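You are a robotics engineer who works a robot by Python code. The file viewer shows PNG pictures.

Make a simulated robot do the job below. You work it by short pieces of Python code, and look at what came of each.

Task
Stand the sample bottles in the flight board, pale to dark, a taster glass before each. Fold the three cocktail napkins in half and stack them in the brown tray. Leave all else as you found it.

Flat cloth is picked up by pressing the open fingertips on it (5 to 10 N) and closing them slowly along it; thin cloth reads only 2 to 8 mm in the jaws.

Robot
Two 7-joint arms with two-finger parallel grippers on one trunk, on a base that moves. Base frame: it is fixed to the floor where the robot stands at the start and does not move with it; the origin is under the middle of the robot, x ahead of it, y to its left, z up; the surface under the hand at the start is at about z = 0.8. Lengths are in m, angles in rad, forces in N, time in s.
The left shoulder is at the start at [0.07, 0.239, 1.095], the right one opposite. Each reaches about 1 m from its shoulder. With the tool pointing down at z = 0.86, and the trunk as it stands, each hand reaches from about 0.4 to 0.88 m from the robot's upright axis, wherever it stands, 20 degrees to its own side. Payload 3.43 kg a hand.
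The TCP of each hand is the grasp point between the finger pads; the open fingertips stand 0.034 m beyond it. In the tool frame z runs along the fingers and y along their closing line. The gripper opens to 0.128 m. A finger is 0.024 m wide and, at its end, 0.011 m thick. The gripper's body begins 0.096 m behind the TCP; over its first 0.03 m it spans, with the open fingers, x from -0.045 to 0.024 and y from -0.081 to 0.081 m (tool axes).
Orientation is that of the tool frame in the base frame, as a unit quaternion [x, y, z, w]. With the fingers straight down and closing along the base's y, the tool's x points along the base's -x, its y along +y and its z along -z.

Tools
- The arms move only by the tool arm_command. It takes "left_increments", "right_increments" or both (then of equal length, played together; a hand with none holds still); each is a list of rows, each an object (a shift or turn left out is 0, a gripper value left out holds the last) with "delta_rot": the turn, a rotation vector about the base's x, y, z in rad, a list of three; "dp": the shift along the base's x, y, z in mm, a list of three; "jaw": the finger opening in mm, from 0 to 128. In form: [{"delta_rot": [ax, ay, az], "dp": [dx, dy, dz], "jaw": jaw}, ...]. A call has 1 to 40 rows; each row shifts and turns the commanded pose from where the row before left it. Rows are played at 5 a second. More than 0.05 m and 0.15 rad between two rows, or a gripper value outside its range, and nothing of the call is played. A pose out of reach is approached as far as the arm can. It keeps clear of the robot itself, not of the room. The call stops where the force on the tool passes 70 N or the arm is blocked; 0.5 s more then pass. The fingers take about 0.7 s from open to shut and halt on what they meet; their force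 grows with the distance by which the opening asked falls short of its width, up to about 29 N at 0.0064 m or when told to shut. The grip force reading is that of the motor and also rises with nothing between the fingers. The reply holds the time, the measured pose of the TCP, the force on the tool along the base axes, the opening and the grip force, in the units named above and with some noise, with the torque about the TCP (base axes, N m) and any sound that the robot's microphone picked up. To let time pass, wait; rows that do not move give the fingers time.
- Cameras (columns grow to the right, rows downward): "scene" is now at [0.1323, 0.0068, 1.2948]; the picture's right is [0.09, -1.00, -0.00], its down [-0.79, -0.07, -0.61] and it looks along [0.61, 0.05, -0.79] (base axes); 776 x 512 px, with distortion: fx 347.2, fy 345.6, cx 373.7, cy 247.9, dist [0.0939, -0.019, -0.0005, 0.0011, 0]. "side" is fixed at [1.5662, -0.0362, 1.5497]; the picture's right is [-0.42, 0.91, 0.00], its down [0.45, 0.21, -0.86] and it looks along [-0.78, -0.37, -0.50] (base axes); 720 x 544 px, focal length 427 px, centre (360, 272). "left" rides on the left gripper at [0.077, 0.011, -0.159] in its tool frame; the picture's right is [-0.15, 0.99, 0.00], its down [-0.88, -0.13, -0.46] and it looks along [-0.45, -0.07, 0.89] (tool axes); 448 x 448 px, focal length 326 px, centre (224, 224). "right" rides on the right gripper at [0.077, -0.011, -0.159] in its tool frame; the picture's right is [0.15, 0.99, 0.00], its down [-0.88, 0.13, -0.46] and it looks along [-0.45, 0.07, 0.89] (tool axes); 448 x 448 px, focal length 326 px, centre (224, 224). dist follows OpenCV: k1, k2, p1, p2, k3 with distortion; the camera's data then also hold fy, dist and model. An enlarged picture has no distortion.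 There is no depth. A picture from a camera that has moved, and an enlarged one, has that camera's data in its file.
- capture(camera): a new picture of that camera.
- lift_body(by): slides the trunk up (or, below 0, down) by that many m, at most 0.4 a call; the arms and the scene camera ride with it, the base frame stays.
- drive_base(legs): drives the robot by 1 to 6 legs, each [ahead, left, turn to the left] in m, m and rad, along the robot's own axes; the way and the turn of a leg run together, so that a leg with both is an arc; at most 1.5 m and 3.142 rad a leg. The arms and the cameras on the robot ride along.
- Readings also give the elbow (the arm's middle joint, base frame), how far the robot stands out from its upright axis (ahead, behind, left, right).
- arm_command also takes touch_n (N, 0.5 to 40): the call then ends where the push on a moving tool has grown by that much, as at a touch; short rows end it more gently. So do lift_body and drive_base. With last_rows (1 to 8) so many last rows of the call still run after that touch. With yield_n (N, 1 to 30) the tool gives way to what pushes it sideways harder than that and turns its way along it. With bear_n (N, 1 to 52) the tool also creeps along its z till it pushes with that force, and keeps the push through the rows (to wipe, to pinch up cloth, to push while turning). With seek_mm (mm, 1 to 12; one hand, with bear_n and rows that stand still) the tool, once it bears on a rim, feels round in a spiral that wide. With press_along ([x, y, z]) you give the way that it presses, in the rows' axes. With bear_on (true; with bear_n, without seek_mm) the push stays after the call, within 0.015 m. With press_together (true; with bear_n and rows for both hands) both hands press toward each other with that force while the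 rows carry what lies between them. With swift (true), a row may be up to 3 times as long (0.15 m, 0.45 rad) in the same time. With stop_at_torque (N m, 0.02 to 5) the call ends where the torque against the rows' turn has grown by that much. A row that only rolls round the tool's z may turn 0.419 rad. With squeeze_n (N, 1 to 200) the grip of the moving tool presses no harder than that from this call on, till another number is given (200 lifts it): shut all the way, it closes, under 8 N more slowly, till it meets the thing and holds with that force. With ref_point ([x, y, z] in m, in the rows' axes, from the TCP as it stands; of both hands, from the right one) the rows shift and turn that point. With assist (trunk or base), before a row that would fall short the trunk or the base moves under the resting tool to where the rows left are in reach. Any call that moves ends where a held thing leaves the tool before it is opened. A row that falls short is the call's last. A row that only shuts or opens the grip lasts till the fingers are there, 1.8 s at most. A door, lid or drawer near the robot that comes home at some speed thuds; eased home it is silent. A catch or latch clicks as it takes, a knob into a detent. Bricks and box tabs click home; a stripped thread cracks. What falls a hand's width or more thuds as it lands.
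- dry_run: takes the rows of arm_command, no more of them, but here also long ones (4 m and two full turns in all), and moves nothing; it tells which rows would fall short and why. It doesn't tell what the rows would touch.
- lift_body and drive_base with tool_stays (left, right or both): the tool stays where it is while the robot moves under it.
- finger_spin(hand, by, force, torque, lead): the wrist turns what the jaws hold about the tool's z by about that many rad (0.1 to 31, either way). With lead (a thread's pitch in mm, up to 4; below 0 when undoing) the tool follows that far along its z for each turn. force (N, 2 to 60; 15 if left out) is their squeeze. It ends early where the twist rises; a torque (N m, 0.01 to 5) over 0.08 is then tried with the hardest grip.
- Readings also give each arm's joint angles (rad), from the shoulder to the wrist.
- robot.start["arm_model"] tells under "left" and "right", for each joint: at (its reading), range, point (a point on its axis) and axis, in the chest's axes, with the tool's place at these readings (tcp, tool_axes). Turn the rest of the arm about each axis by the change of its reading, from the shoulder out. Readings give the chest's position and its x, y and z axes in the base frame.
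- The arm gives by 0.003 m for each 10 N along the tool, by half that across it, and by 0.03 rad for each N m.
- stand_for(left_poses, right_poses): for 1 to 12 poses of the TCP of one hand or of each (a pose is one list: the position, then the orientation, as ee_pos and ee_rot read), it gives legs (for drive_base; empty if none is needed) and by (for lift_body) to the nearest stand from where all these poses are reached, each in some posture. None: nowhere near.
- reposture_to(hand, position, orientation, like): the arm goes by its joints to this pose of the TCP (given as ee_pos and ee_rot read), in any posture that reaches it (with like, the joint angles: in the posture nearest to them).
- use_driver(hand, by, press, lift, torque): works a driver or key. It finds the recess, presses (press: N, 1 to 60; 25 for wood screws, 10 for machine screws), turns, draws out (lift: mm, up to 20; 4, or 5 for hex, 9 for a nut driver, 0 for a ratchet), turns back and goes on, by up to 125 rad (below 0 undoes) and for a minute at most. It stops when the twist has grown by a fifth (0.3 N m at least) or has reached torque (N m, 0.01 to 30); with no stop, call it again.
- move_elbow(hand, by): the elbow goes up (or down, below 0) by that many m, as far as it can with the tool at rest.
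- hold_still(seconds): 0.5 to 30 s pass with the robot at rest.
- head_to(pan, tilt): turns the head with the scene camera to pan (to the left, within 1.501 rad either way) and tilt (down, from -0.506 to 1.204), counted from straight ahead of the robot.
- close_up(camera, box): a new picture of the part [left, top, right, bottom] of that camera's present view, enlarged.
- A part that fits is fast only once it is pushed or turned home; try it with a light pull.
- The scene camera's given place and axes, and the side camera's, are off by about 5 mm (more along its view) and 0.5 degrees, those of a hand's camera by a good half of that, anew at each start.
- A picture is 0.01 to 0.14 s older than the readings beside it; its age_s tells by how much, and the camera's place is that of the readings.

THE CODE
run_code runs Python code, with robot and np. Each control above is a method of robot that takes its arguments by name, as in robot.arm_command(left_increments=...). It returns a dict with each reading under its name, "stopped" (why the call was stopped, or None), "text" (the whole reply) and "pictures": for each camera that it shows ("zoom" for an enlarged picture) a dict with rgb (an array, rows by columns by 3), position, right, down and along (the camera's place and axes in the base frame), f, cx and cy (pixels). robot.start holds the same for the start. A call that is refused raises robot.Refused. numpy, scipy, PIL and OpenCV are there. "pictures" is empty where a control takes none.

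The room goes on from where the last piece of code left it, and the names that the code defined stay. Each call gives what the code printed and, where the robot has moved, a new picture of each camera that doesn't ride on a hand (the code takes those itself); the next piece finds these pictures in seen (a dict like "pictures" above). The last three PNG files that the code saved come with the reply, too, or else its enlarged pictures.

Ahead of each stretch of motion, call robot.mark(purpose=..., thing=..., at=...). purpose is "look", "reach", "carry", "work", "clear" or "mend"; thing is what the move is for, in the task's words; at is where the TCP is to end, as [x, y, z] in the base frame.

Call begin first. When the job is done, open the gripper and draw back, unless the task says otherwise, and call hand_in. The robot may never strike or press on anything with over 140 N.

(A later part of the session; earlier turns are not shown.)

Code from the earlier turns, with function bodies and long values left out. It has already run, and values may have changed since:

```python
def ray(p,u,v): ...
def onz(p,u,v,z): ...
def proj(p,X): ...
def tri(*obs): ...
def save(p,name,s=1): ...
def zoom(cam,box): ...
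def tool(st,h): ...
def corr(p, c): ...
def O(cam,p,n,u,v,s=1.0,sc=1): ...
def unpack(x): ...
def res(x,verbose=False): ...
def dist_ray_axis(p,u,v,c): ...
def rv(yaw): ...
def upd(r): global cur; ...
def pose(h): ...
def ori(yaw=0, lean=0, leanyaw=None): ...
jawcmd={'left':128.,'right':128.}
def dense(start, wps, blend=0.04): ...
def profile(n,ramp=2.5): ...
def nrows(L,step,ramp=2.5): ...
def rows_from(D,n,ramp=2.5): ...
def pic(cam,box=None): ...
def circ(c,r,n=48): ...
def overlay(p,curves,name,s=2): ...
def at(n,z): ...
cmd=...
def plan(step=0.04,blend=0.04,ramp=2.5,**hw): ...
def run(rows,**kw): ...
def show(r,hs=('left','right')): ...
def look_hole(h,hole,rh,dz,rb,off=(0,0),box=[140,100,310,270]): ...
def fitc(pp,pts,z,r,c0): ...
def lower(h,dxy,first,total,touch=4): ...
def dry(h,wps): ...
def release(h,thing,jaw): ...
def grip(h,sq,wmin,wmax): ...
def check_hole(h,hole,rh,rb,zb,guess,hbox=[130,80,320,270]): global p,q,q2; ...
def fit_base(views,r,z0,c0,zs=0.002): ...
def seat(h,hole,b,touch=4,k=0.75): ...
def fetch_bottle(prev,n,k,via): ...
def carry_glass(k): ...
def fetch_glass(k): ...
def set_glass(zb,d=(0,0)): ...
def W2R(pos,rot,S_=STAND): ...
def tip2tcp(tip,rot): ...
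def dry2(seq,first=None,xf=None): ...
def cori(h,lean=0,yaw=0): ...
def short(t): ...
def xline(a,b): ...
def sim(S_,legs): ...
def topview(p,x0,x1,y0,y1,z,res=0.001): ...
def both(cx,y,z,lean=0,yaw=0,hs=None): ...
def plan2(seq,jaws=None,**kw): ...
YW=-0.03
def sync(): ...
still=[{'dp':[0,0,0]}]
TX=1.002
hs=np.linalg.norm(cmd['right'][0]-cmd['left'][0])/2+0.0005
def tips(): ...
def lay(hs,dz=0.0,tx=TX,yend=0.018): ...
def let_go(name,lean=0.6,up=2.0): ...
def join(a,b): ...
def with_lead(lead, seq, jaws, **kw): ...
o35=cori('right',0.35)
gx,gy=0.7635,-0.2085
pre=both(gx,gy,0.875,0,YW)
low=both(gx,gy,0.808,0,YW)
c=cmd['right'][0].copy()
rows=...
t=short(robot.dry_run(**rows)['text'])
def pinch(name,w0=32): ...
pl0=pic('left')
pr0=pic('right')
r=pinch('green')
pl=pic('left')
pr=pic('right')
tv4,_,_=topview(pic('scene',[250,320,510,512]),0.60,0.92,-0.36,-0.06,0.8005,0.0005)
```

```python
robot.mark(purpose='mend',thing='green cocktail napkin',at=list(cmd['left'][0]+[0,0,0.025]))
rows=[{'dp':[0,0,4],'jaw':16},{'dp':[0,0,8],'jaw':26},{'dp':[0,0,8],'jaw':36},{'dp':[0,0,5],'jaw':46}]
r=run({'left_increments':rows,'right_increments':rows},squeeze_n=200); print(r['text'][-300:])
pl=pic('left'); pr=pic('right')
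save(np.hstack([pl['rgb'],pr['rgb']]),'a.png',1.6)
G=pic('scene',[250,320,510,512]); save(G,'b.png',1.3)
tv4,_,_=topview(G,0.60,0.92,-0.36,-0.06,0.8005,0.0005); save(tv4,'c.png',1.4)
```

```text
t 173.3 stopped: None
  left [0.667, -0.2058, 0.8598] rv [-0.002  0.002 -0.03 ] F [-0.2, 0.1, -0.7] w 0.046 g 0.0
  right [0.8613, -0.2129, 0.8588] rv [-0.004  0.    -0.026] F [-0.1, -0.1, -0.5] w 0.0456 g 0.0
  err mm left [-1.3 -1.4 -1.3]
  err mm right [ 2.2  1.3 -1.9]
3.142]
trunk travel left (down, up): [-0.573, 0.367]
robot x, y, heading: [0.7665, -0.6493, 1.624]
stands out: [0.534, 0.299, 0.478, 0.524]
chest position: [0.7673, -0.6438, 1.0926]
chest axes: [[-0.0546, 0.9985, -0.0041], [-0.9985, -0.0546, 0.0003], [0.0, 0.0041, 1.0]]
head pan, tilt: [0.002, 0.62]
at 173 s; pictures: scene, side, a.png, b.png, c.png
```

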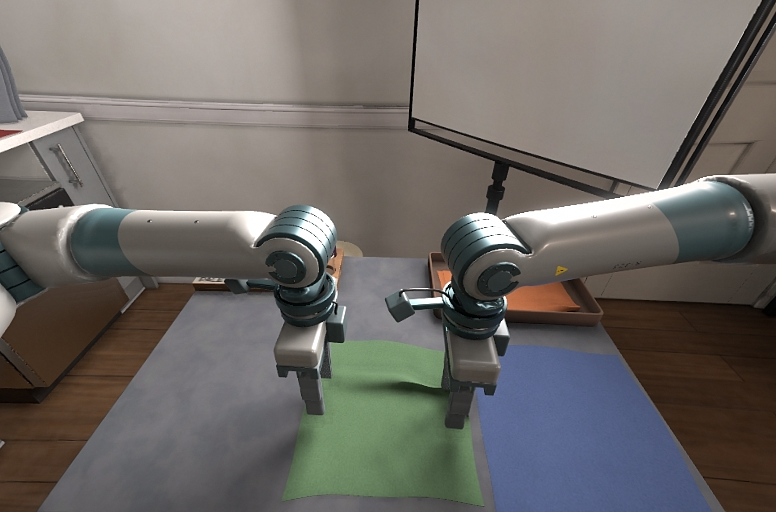

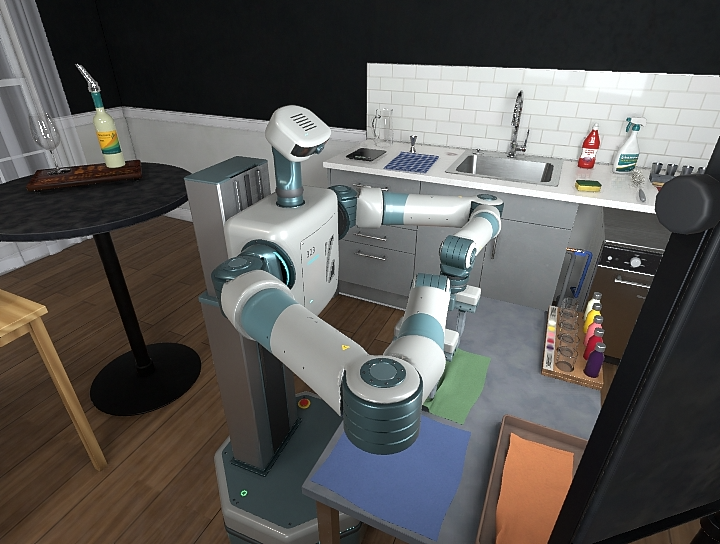

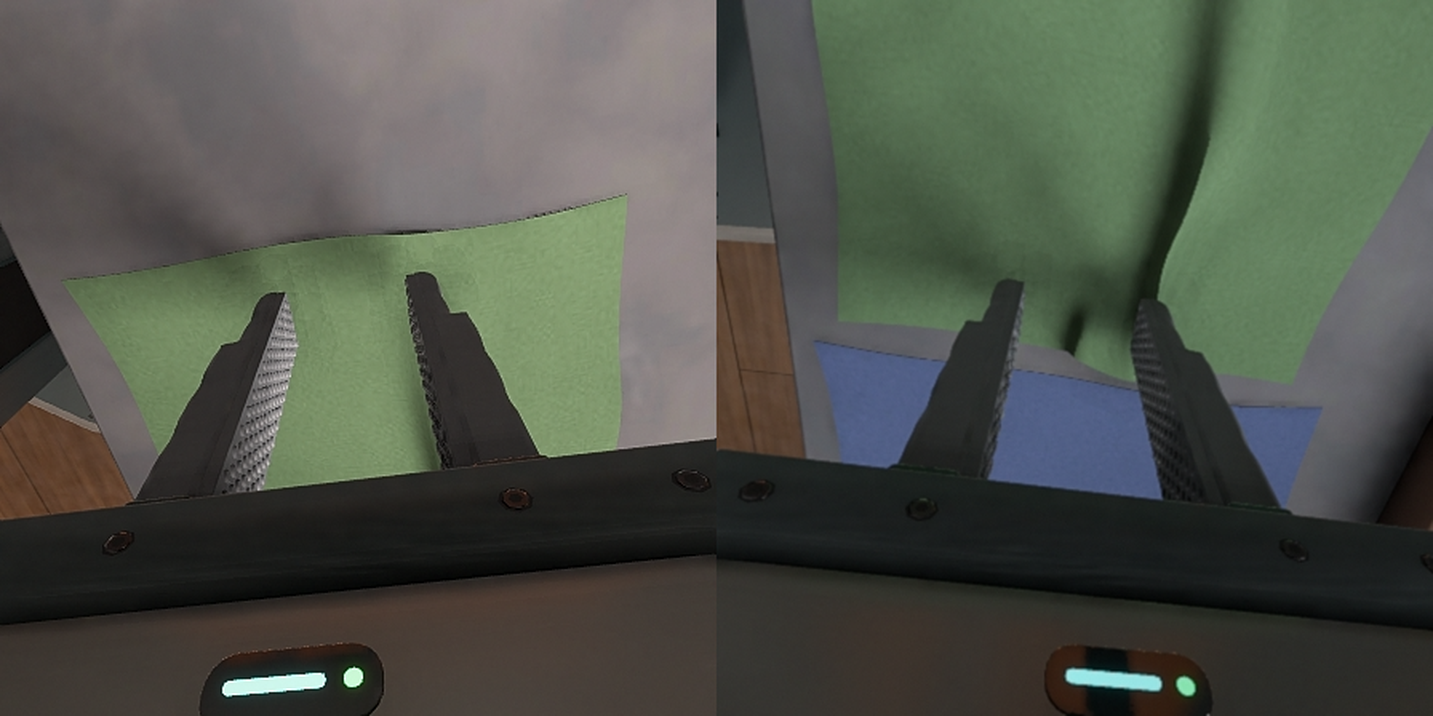

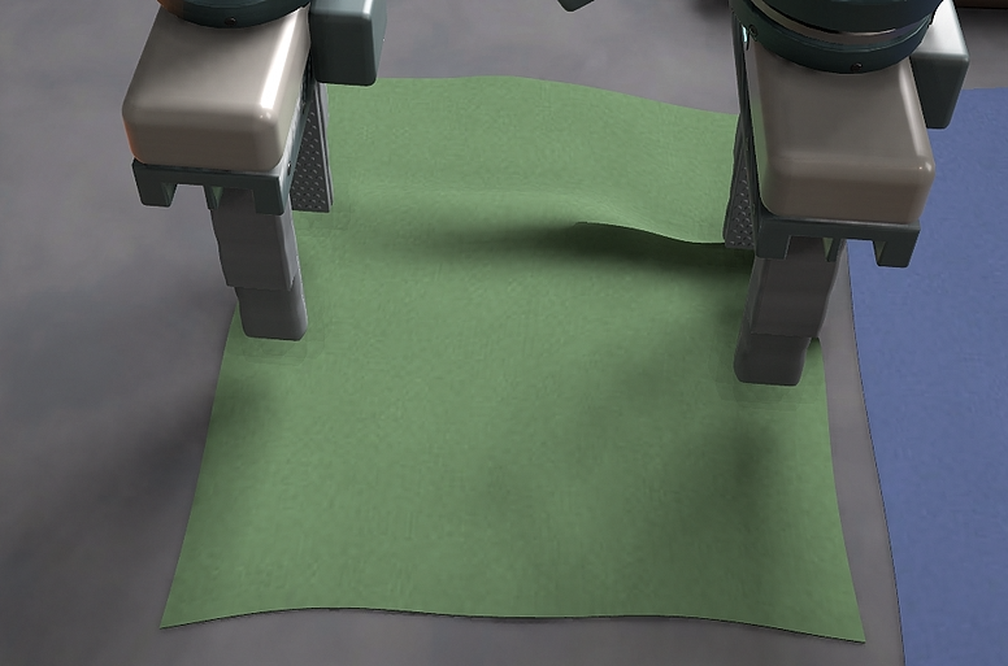

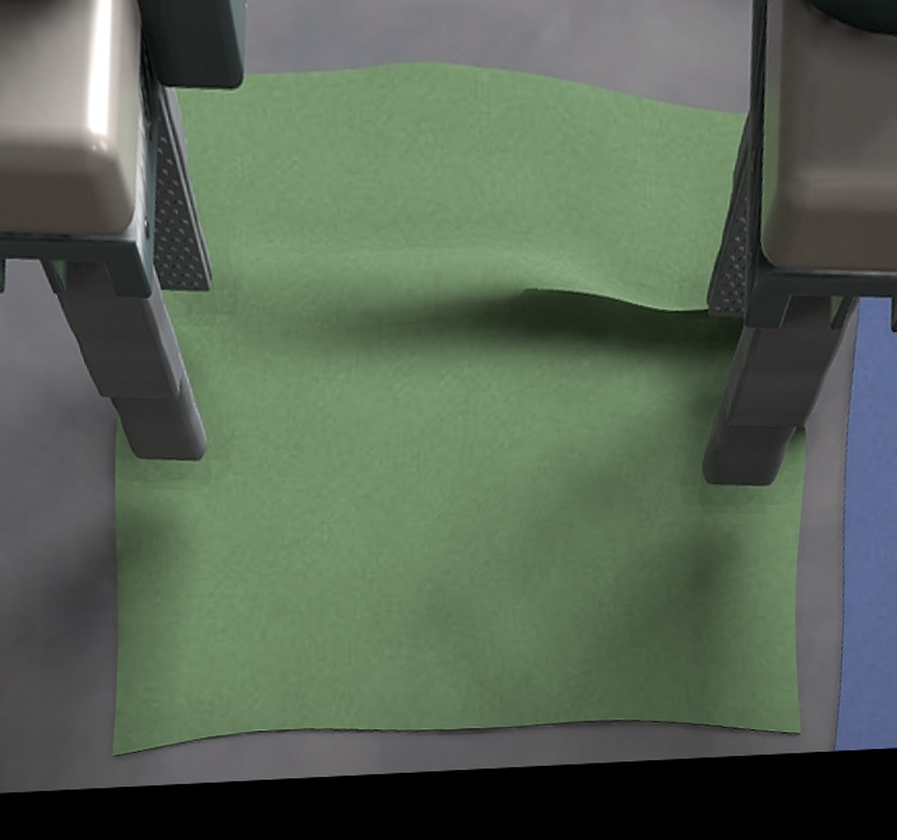

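```python
o=cori('right',0,YW)
robot.mark(purpose='mend',thing='green cocktail napkin',at=[0.863,-0.206,0.835])
c=cmd['right'][0]
d=(np.array([0.863,-0.206,0.842])-c)*1000
rows=[{'dp':[d[0]*0.5,d[1]*0.5,0],'jaw':68},{'dp':[d[0]*0.4,d[1]*0.4,d[2]*0.2],'jaw':88},{'dp':[d[0]*0.1,d[1]*0.1,d[2]*0.5]},{'dp':[0,0,d[2]*0.3]}]
r=run({'right_increments':rows},squeeze_n=200)
r=upd(robot.arm_command(right_increments=still*5,bear_n=5)); show(r,['right'])
assert r['right_force'][2]>2.5
r=upd(robot.arm_command(right_increments=[{'jaw':float(j)} for j in(96,104,112,120)],bear_n=5)); show(r,['right'])
jawcmd['right']=120; cmd['right']=list(pose('right'))
pl=pic('left'); pr=pic('right')
save(np.hstack([pl['rgb'],pr['rgb']]),'a.png',1.6)
G=pic('scene',[250,320,510,512]); save(G,'b.png',1.3)
```

```text
t 174.6 stopped: None
  right [0.8632, -0.2051, 0.8401] rv [-0.004  0.    -0.026] F [0.0, 0.6, 0.1] w 0.0884 g 0.1
  err mm right [ 0.2  0.9 -1.9]
t 175.8 stopped: None
  right [0.8633, -0.2059, 0.8347] rv [-0.002  0.    -0.026] F [-0.1, -1.1, 6.0] w 0.0884 g 0.1
t 177.2 stopped: None
  right [0.8633, -0.2056, 0.8347] rv [ 0.    -0.002 -0.026] F [1.5, -0.5, 4.7] w 0.1193 g 0.0
at 177 s; pictures: scene, side, a.png, b.png
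```

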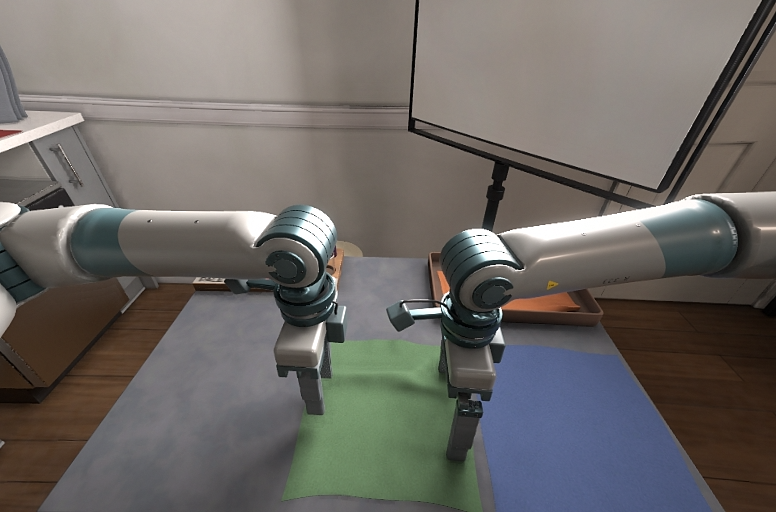

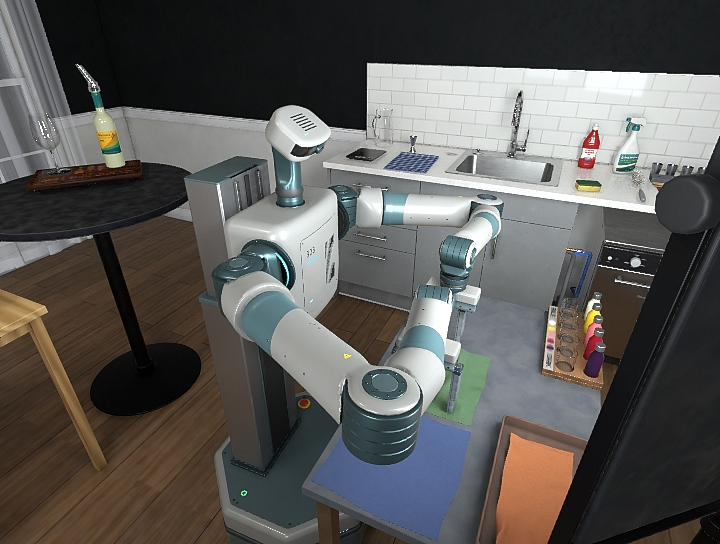

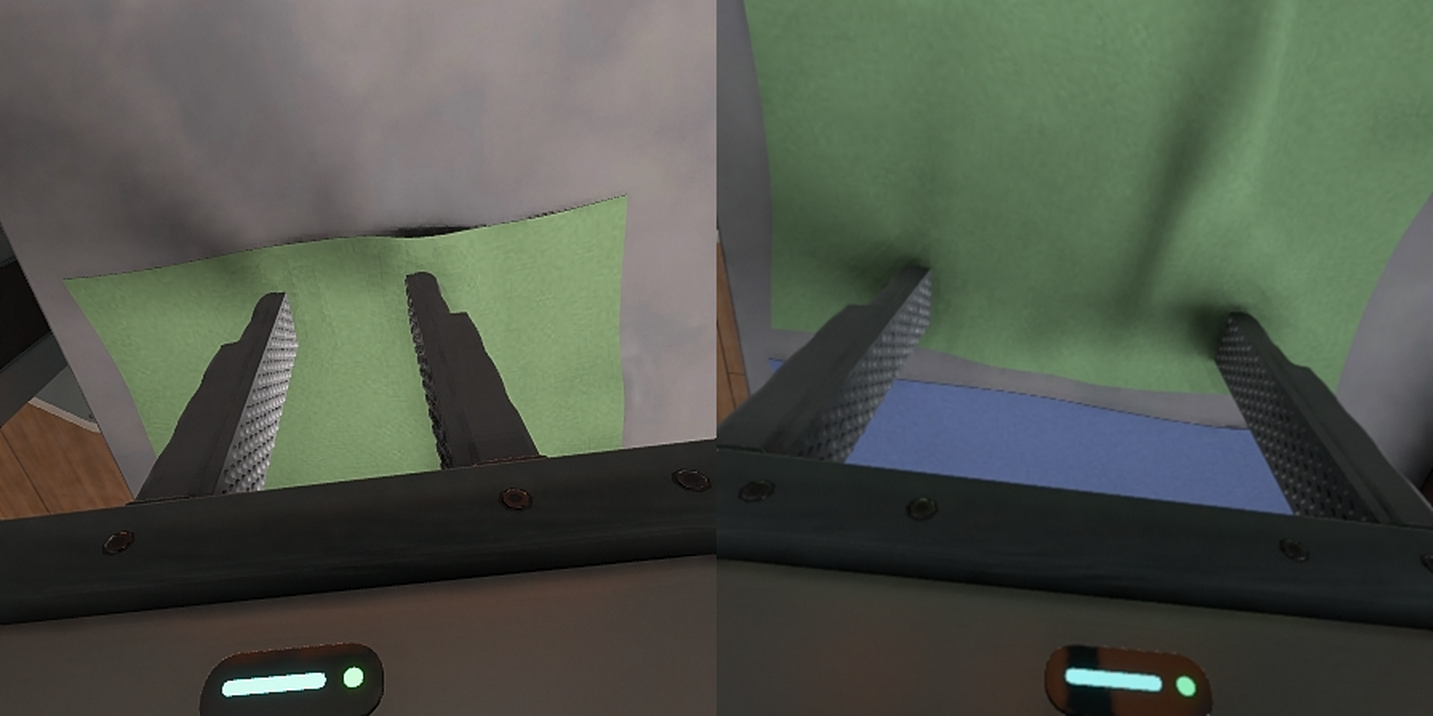

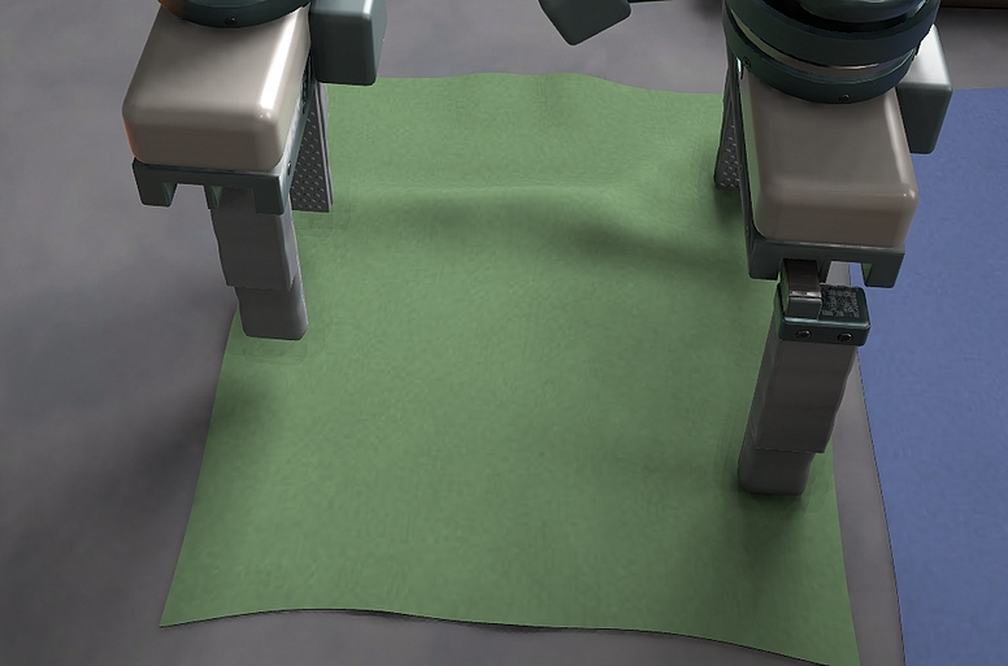

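```python
nl=onz(pl,63/1.6,280/1.6,0.8005); fl=onz(pl,627/1.6,194/1.6,0.8005); nr=onz(pr,(771-717)/1.6,329/1.6,0.8005); print(nl,fl,nr)
yl=-0.2056+(nl[1]+0.3353); yr=-0.2114+(nr[1]+0.3369); xm=0.7635+((nl[0]-0.6324)+(nr[0]-0.8773))/2
yw=np.arctan2(yr-yl,0.19); print(yl,yr,xm,yw)
gx,gy=xm,(yl+yr)/2
low=both(gx,gy,0.808,0,yw)
robot.mark(purpose='mend',thing='green cocktail napkin',at=list(both(gx,gy,0.80,0,yw)['left'][0]))
def steps(h,fr,zs,jaws):
    c,o=cmd[h]; tg,o2=low[h]; rv_=(o2*o.inv()).as_rotvec(); rows=[]; pp=c.copy(); f0=0
    for f,z,j in zip(fr,zs,jaws):
        x=c+(tg-c)*f; x[2]=z; rows.append({'dp':[float(v) for v in (x-pp)*1000],'delta_rot':[float(v) for v in rv_*(f-f0)],'jaw':j}); pp=x; f0=f
    return rows
zl=cmd['left'][0][2]
rows={'left_increments':steps('left',[0.1,0.3,0.6,0.85,1,1,1],[zl,zl,zl-0.002,zl-0.006,zl-0.011,0.845,0.842],[46]*7),
      'right_increments':steps('right',[0,0.1,0.4,0.7,1,1,1],[0.843,0.85,0.852,0.852,0.85,0.846,0.842],[120,112,88,64,46,46,46])}
r=run(rows,squeeze_n=200); print(tips())
pl=pic('left'); pr=pic('right')
save(np.hstack([pl['rgb'],pr['rgb']]),'a.png',1.6)
G=pic('scene',[250,320,510,512]); save(G,'b.png',1.3)
```

```text
[ 0.6423 -0.3312  0.8005] [ 0.6489 -0.0881  0.8005] [ 0.8825 -0.331   0.8005]
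-0.20154419901773646 -0.20551157566417386 0.7710505781002263 -0.02087789572459347
t 179.0 stopped: None
  left [0.6761, -0.2029, 0.8419] rv [ 0.004  0.002 -0.022] F [-0.4, -0.9, -0.2] w 0.046 g 0.0
  right [0.8658, -0.2053, 0.8421] rv [-0.004 -0.002 -0.026] F [-0.1, -0.7, -0.6] w 0.0457 g 0.0
  err mm left [ 0.  -1.4 -0.1]
  err mm right [-0.2  0.2  0.1]
[array([ 0.676 , -0.2028,  0.8079]), array([ 0.8659, -0.2054,  0.8081])]
at 179 s; pictures: scene, side, a.png, b.png
```

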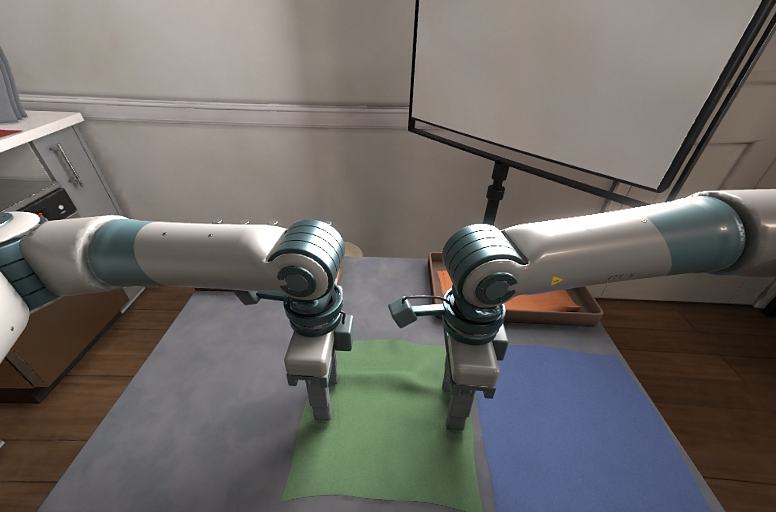

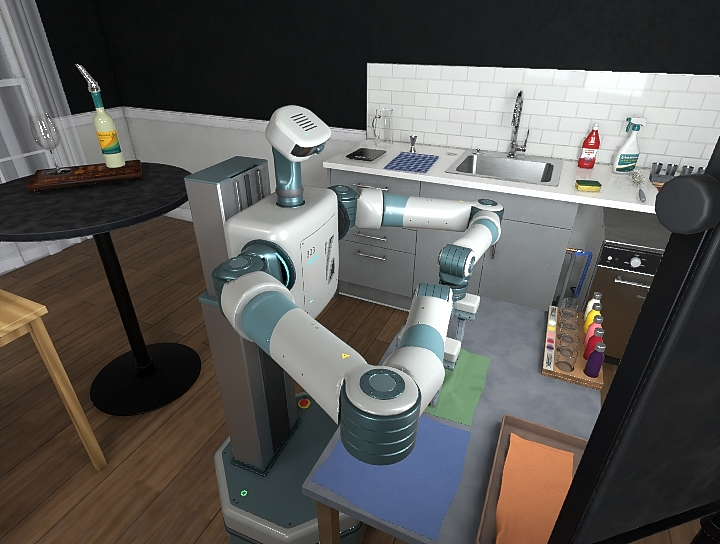

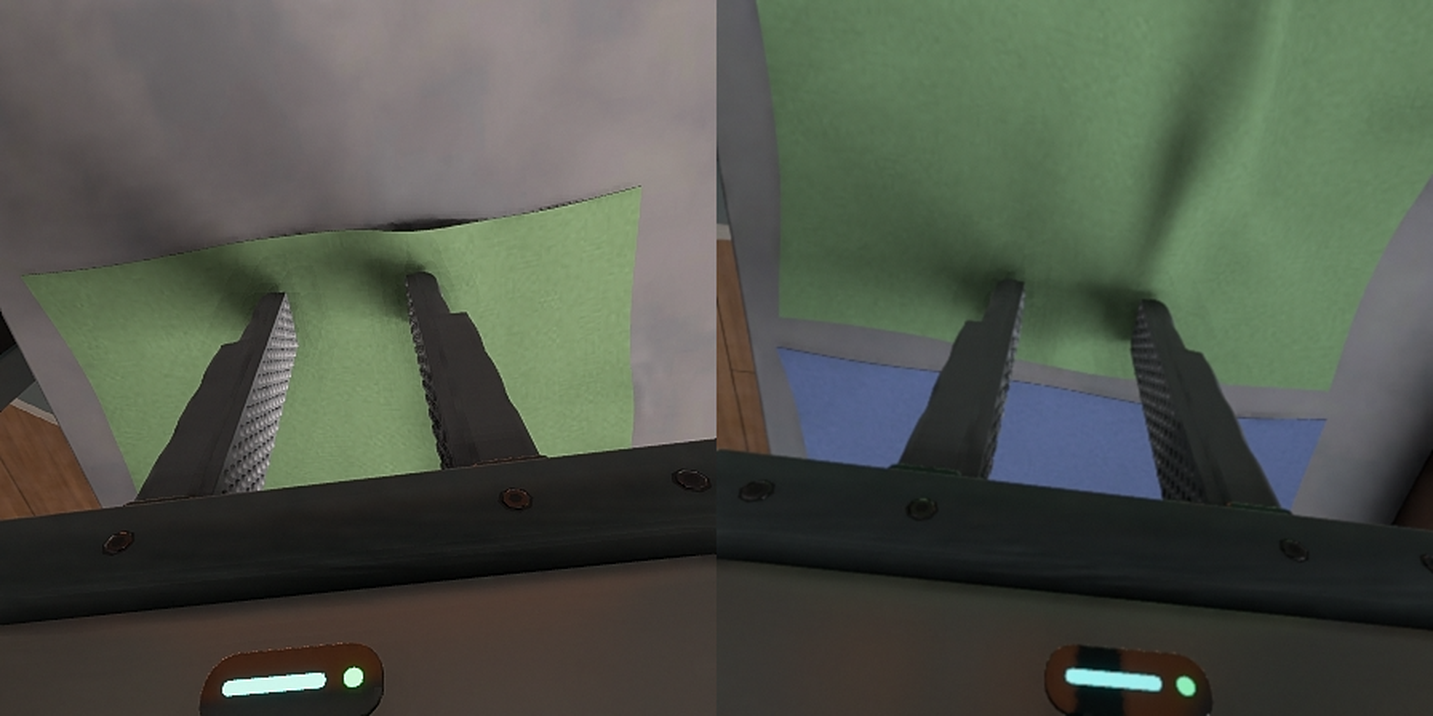

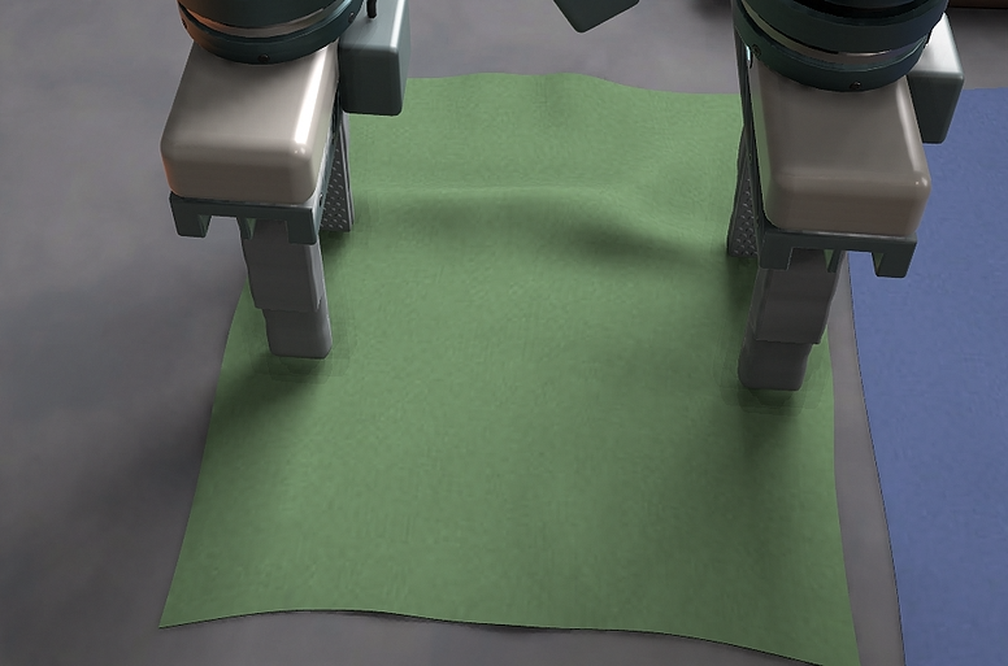

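```python
def pinch(name,w0=46):
    robot.mark(purpose='work',thing=name+' cocktail napkin',at=list(cmd['left'][0]-[0,0,0.007]))
    r=upd(robot.arm_command(left_increments=still*5,right_increments=still*5,bear_n=7,squeeze_n=200)); show(r)
    assert min(r[h+'_force'][2] for h in('left','right'))>4
    w=w0; lead=[]
    for attempt in range(3):
        n=max(1,int(w//4.5))
        rows=lead+[{'dp':[0,0,-0.02],'jaw':float(j)} for j in np.linspace(w,0,n+1)[1:]]+[{'jaw':0.0}]
        r=upd(robot.arm_command(left_increments=rows,right_increments=rows,bear_n=7,squeeze_n=200)); show(r)
        if not r['stopped']: break
        w=min(r['left_gripper_width'],r['right_gripper_width'])*1000; lead=still*3 if w>7 else []
    jawcmd.update(left=0,right=0); sync()
    return r
print('far right',onz(pr,(1327-717)/1.6,391/1.6,0.8005),'near right',onz(pr,(779-717)/1.6,316/1.6,0.8005))
r=pinch('green')
pl=pic('left'); pr=pic('right')
save(pic('scene',[250,320,510,512]),'a.png',1.3); save(np.hstack([pl['rgb'],pr['rgb']]),'c.png',1.6)
```

```text
far right [ 0.8894 -0.0905  0.8005] near right [ 0.8815 -0.3316  0.8005]
t 180.2 stopped: None
  left [0.6757, -0.2029, 0.8354] rv [ 0.002  0.002 -0.022] F [-1.1, 0.9, 9.4] w 0.0458 g 0.0
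  right [0.8657, -0.2054, 0.8352] rv [ 0.    -0.002 -0.026] F [-0.4, -0.1, 7.6] w 0.0458 g 0.4
t 184.6 stopped: None
  left [0.676, -0.2025, 0.8354] rv [ 0.002  0.002 -0.02 ] F [-0.6, 0.0, 7.7] w 0.0018 g 29.0
  right [0.8655, -0.2056, 0.8352] rv [ 0.    -0.004 -0.02 ] F [0.5, -0.2, 7.6] w 0.0021 g 29.5
at 185 s; pictures: scene, side, a.png, c.png
```

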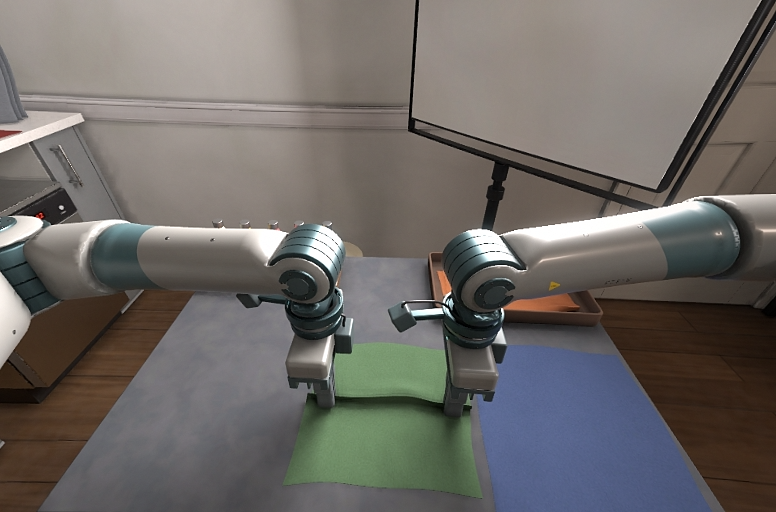

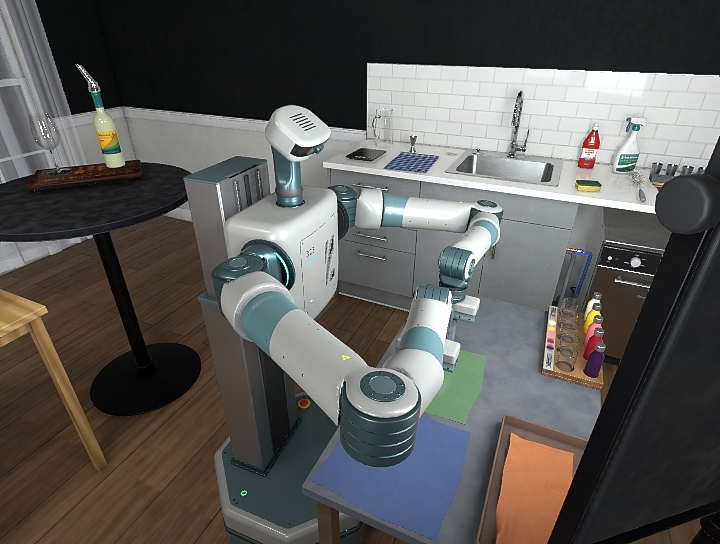

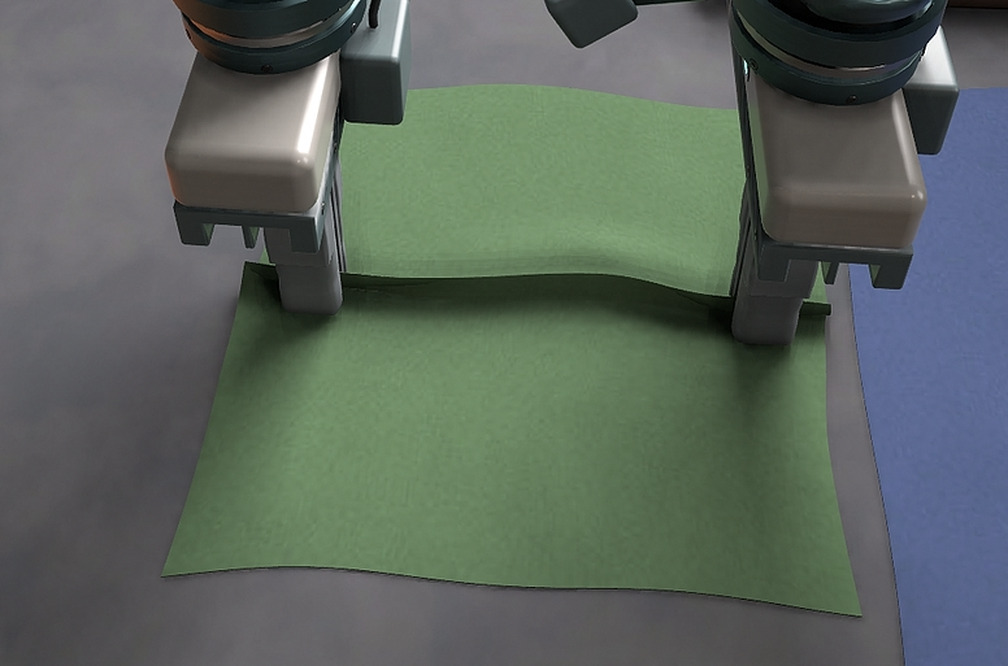

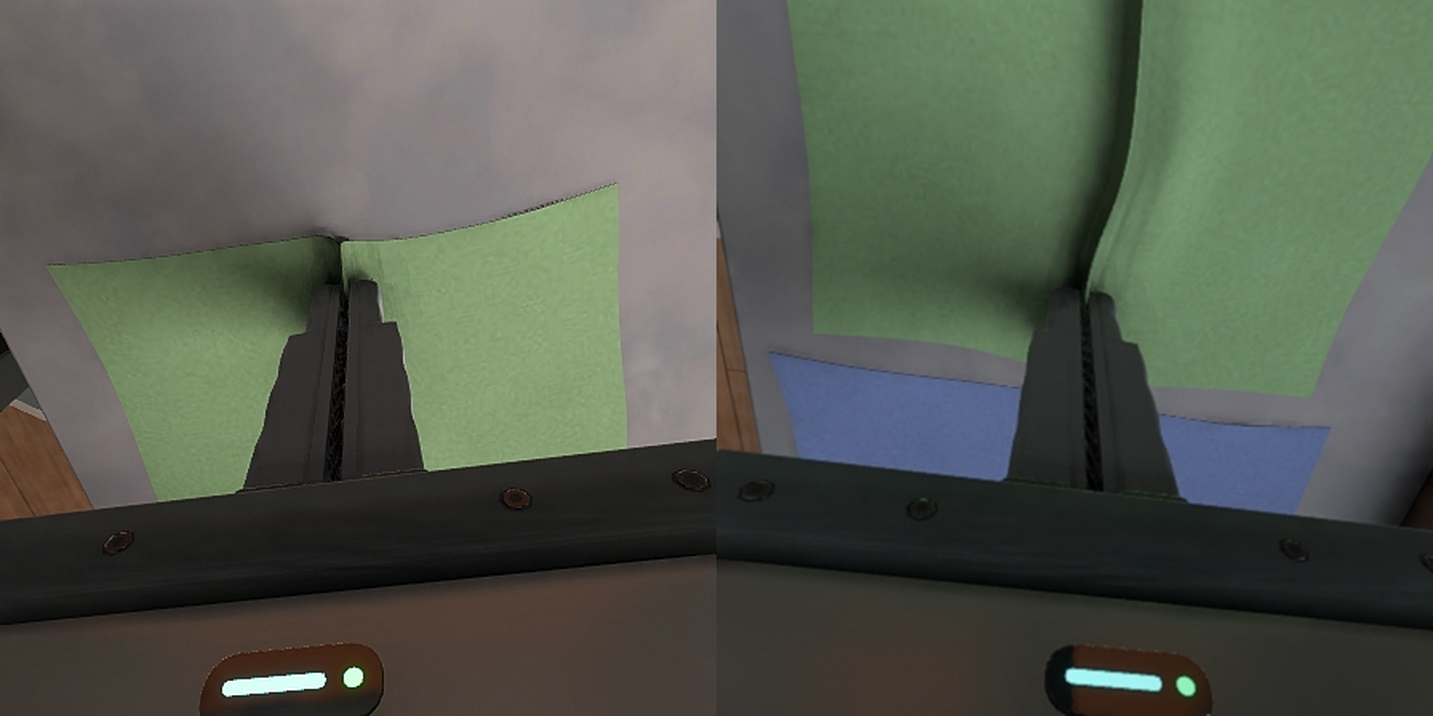

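```python
def evenness(L,Rr):
    t=tips(); a=[onz(pl,u/1.6,v/1.6,0.8005) for u,v in L]; b=[onz(pr,(u-717)/1.6,v/1.6,0.8005) for u,v in Rr]
    print(a,b); d=[t[0][1]-a[0][1],a[1][1]-t[0][1],t[1][1]-b[0][1],b[1][1]-t[1][1]]; print('near/far',np.array(d))
    return d,(a[0][0]+a[1][0]+b[0][0]+b[1][0])/4
d,xc=evenness(((47,264),(618,183)),((814,332),(1311,396)))
assert abs(d[0]-d[1])<0.014 and abs(d[2]-d[3])<0.014
def carry_napkin(name,dz,xc,via):
    global hs,txx
    c=(cmd['left'][0]+cmd['right'][0])/2; v=cmd['right'][0]-cmd['left'][0]; hs=np.linalg.norm(v)/2; yw=np.arctan2(v[1],v[0])
    txx=TX+np.clip(c[0]-xc,-0.004,0.004)-0.001; print('hs',hs,'tx',txx)
    seq=[both(c[0],c[1],0.96,0,yw,hs)]+[both(x,y,z,l,0,hs) for x,y,z,l in via]+[both(txx,-0.04,0.965,0.6,0,hs),both(txx,0.05,0.957,0.8,0,hs),both(txx,0.124,0.925+dz,0.85,0,hs)]
    rows=plan2(seq,step=0.026,blend=0.04,ramp=5)
    t=short(robot.dry_run(**rows)['text']); print(len(rows['left_increments']),t); assert 'every row' in t
    robot.mark(purpose='carry',thing=name+' cocktail napkin',at=list(both(txx,0.018,0.816+dz,0.6,0,hs)['left'][0]))
    r=run(rows); print(tips())
    save(pic('scene',[400,160,660,340]),'a.png',1.3); save(np.hstack([pic('left')['rgb'],pic('right')['rgb']]),'c.png',1.6)
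carry_napkin('green',0.005,xc,[(0.90,-0.125,0.965,0.3)])
```

```text
[array([ 0.6374, -0.3144,  0.8005]), array([ 0.6439, -0.0982,  0.8005])] [array([ 0.8847, -0.3142,  0.8005]), array([ 0.889 , -0.1004,  0.8005])]
near/far [0.1119 0.1042 0.1086 0.1052]
hs 0.09476273001554988 tx 1.0050000000000001
26 every row is in reach
t 191.3 stopped: None
  left [0.9122, 0.0975, 0.9512] rv [ 0.851  0.006 -0.006] F [-0.8, -0.2, 0.3] w 0.0018 g 29.1
  right [1.0972, 0.0981, 0.9505] rv [0.847 0.002 0.002] F [-0.8, 0.4, -1.1] w 0.0021 g 28.6
  err mm left [ 2.  -1.  -1.2]
  err mm right [-2.6 -0.4 -1.9]
[array([0.9121, 0.1231, 0.9288]), array([1.0971, 0.1236, 0.928 ])]
at 192 s; pictures: scene, side, a.png, c.png
```

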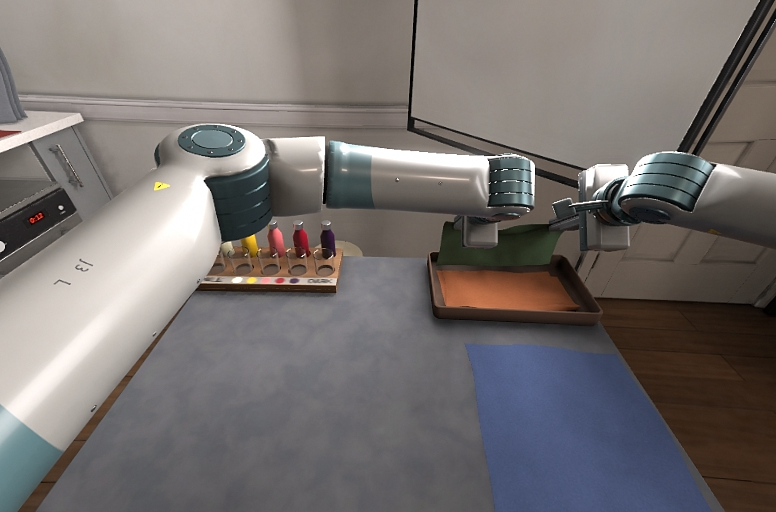

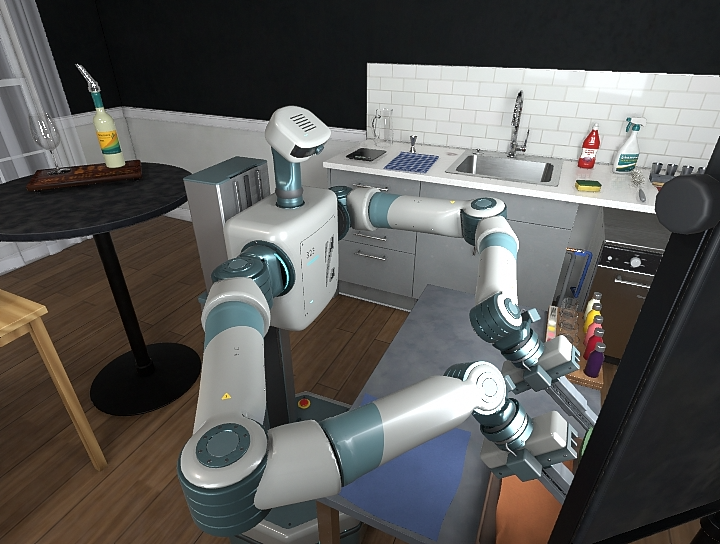

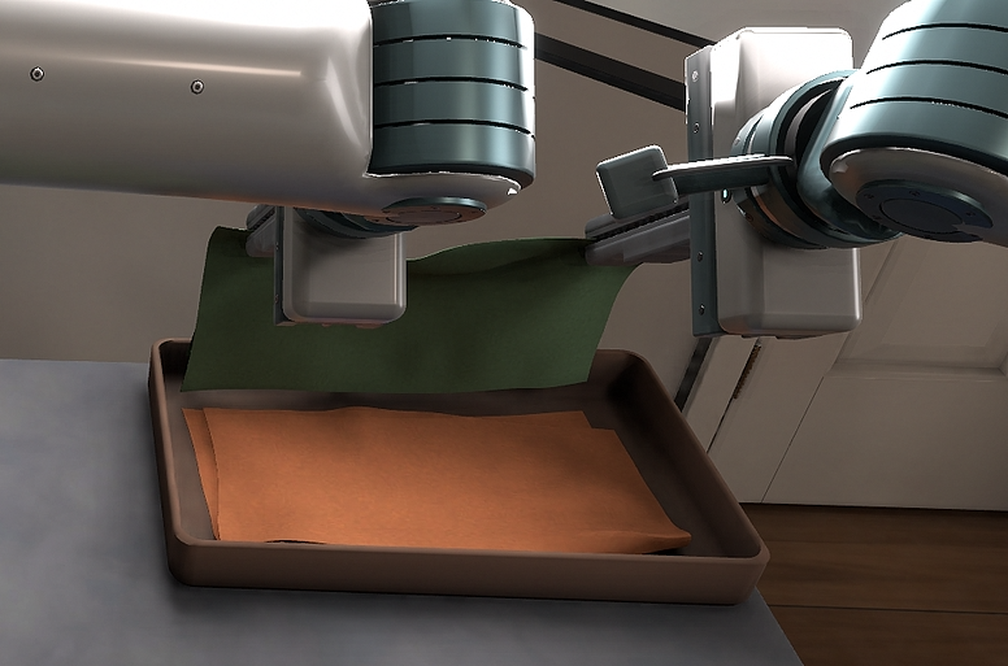

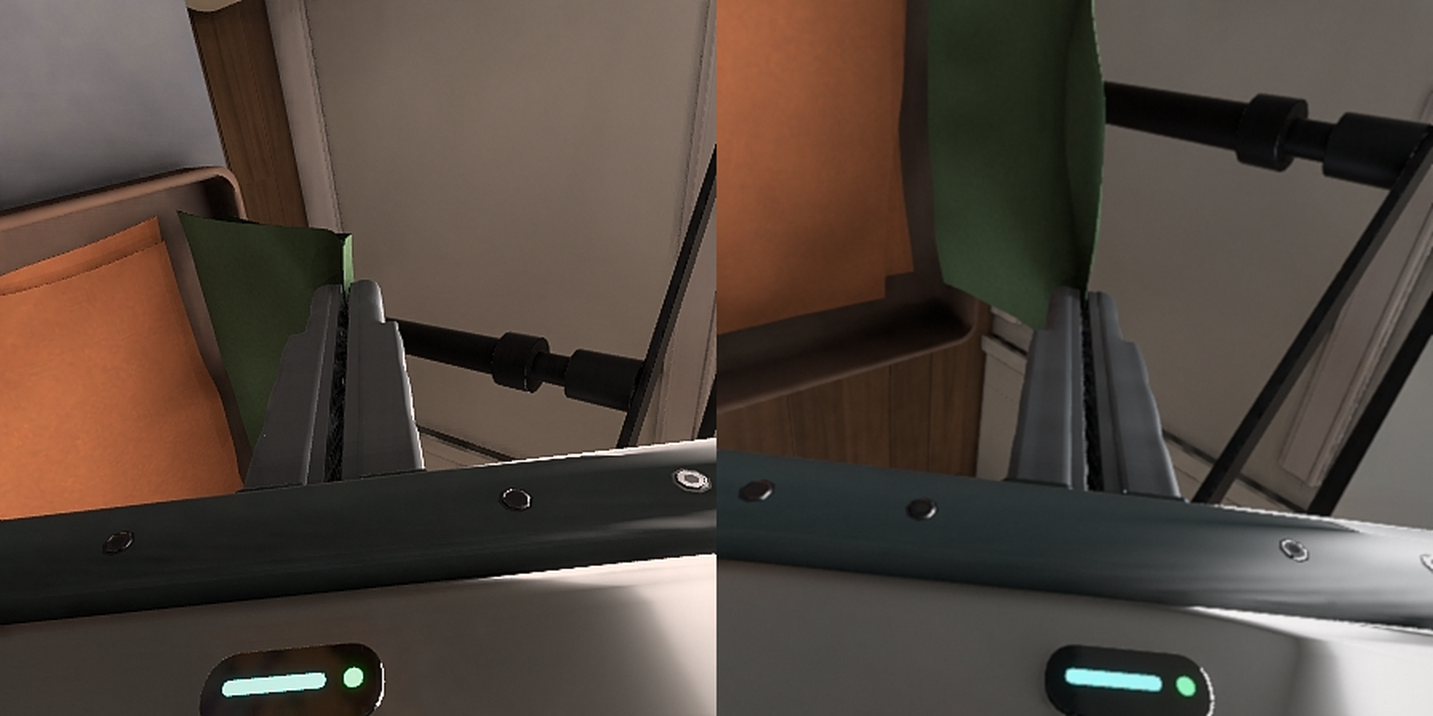

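```python
def lay(hs,dz0,dz1,tx,yend=0.018):
    pts=[(0.113,0.912+dz0,0.83),(0.087,0.900+dz0,0.78),(0.057,0.877+dz0,0.72),(0.031,0.845+dz1,0.65),(yend,0.816+dz1,0.6)]
    rows=plan2([both(tx,y,z,l,0,hs) for y,z,l in pts],step=0.012,blend=0.02,ramp=3)
    t=short(robot.dry_run(**rows)['text']); print(len(rows['left_increments']),t); assert 'every row' in t
    return run(rows)
r=lay(hs+0.001,0.003,0.009,1.006); print(tips())
save(pic('scene',[400,200,640,360]),'a.png',1.3); save(pic('side',[440,380,640,544]),'b.png',1.3)
save(np.hstack([pic('left')['rgb'],pic('right')['rgb']]),'c.png',1.6)
```

```text
15 every row is in reach
t 195.7 stopped: None
  left [0.9114, -0.0009, 0.8505] rv [0.599 0.004 0.002] F [0.4, 0.2, 0.1] w 0.0018 g 29.4
  right [1.1025, -0.0004, 0.8504] rv [0.601 0.006 0.002] F [0.5, 0.0, 0.2] w 0.0021 g 29.5
  err mm left [ 1.2  0.3 -2.6]
  err mm right [ 0.7  0.8 -2.7]
[array([0.9112, 0.0183, 0.8224]), array([1.1023, 0.0188, 0.8224])]
at 196 s; pictures: scene, side, a.png, b.png, c.png
```

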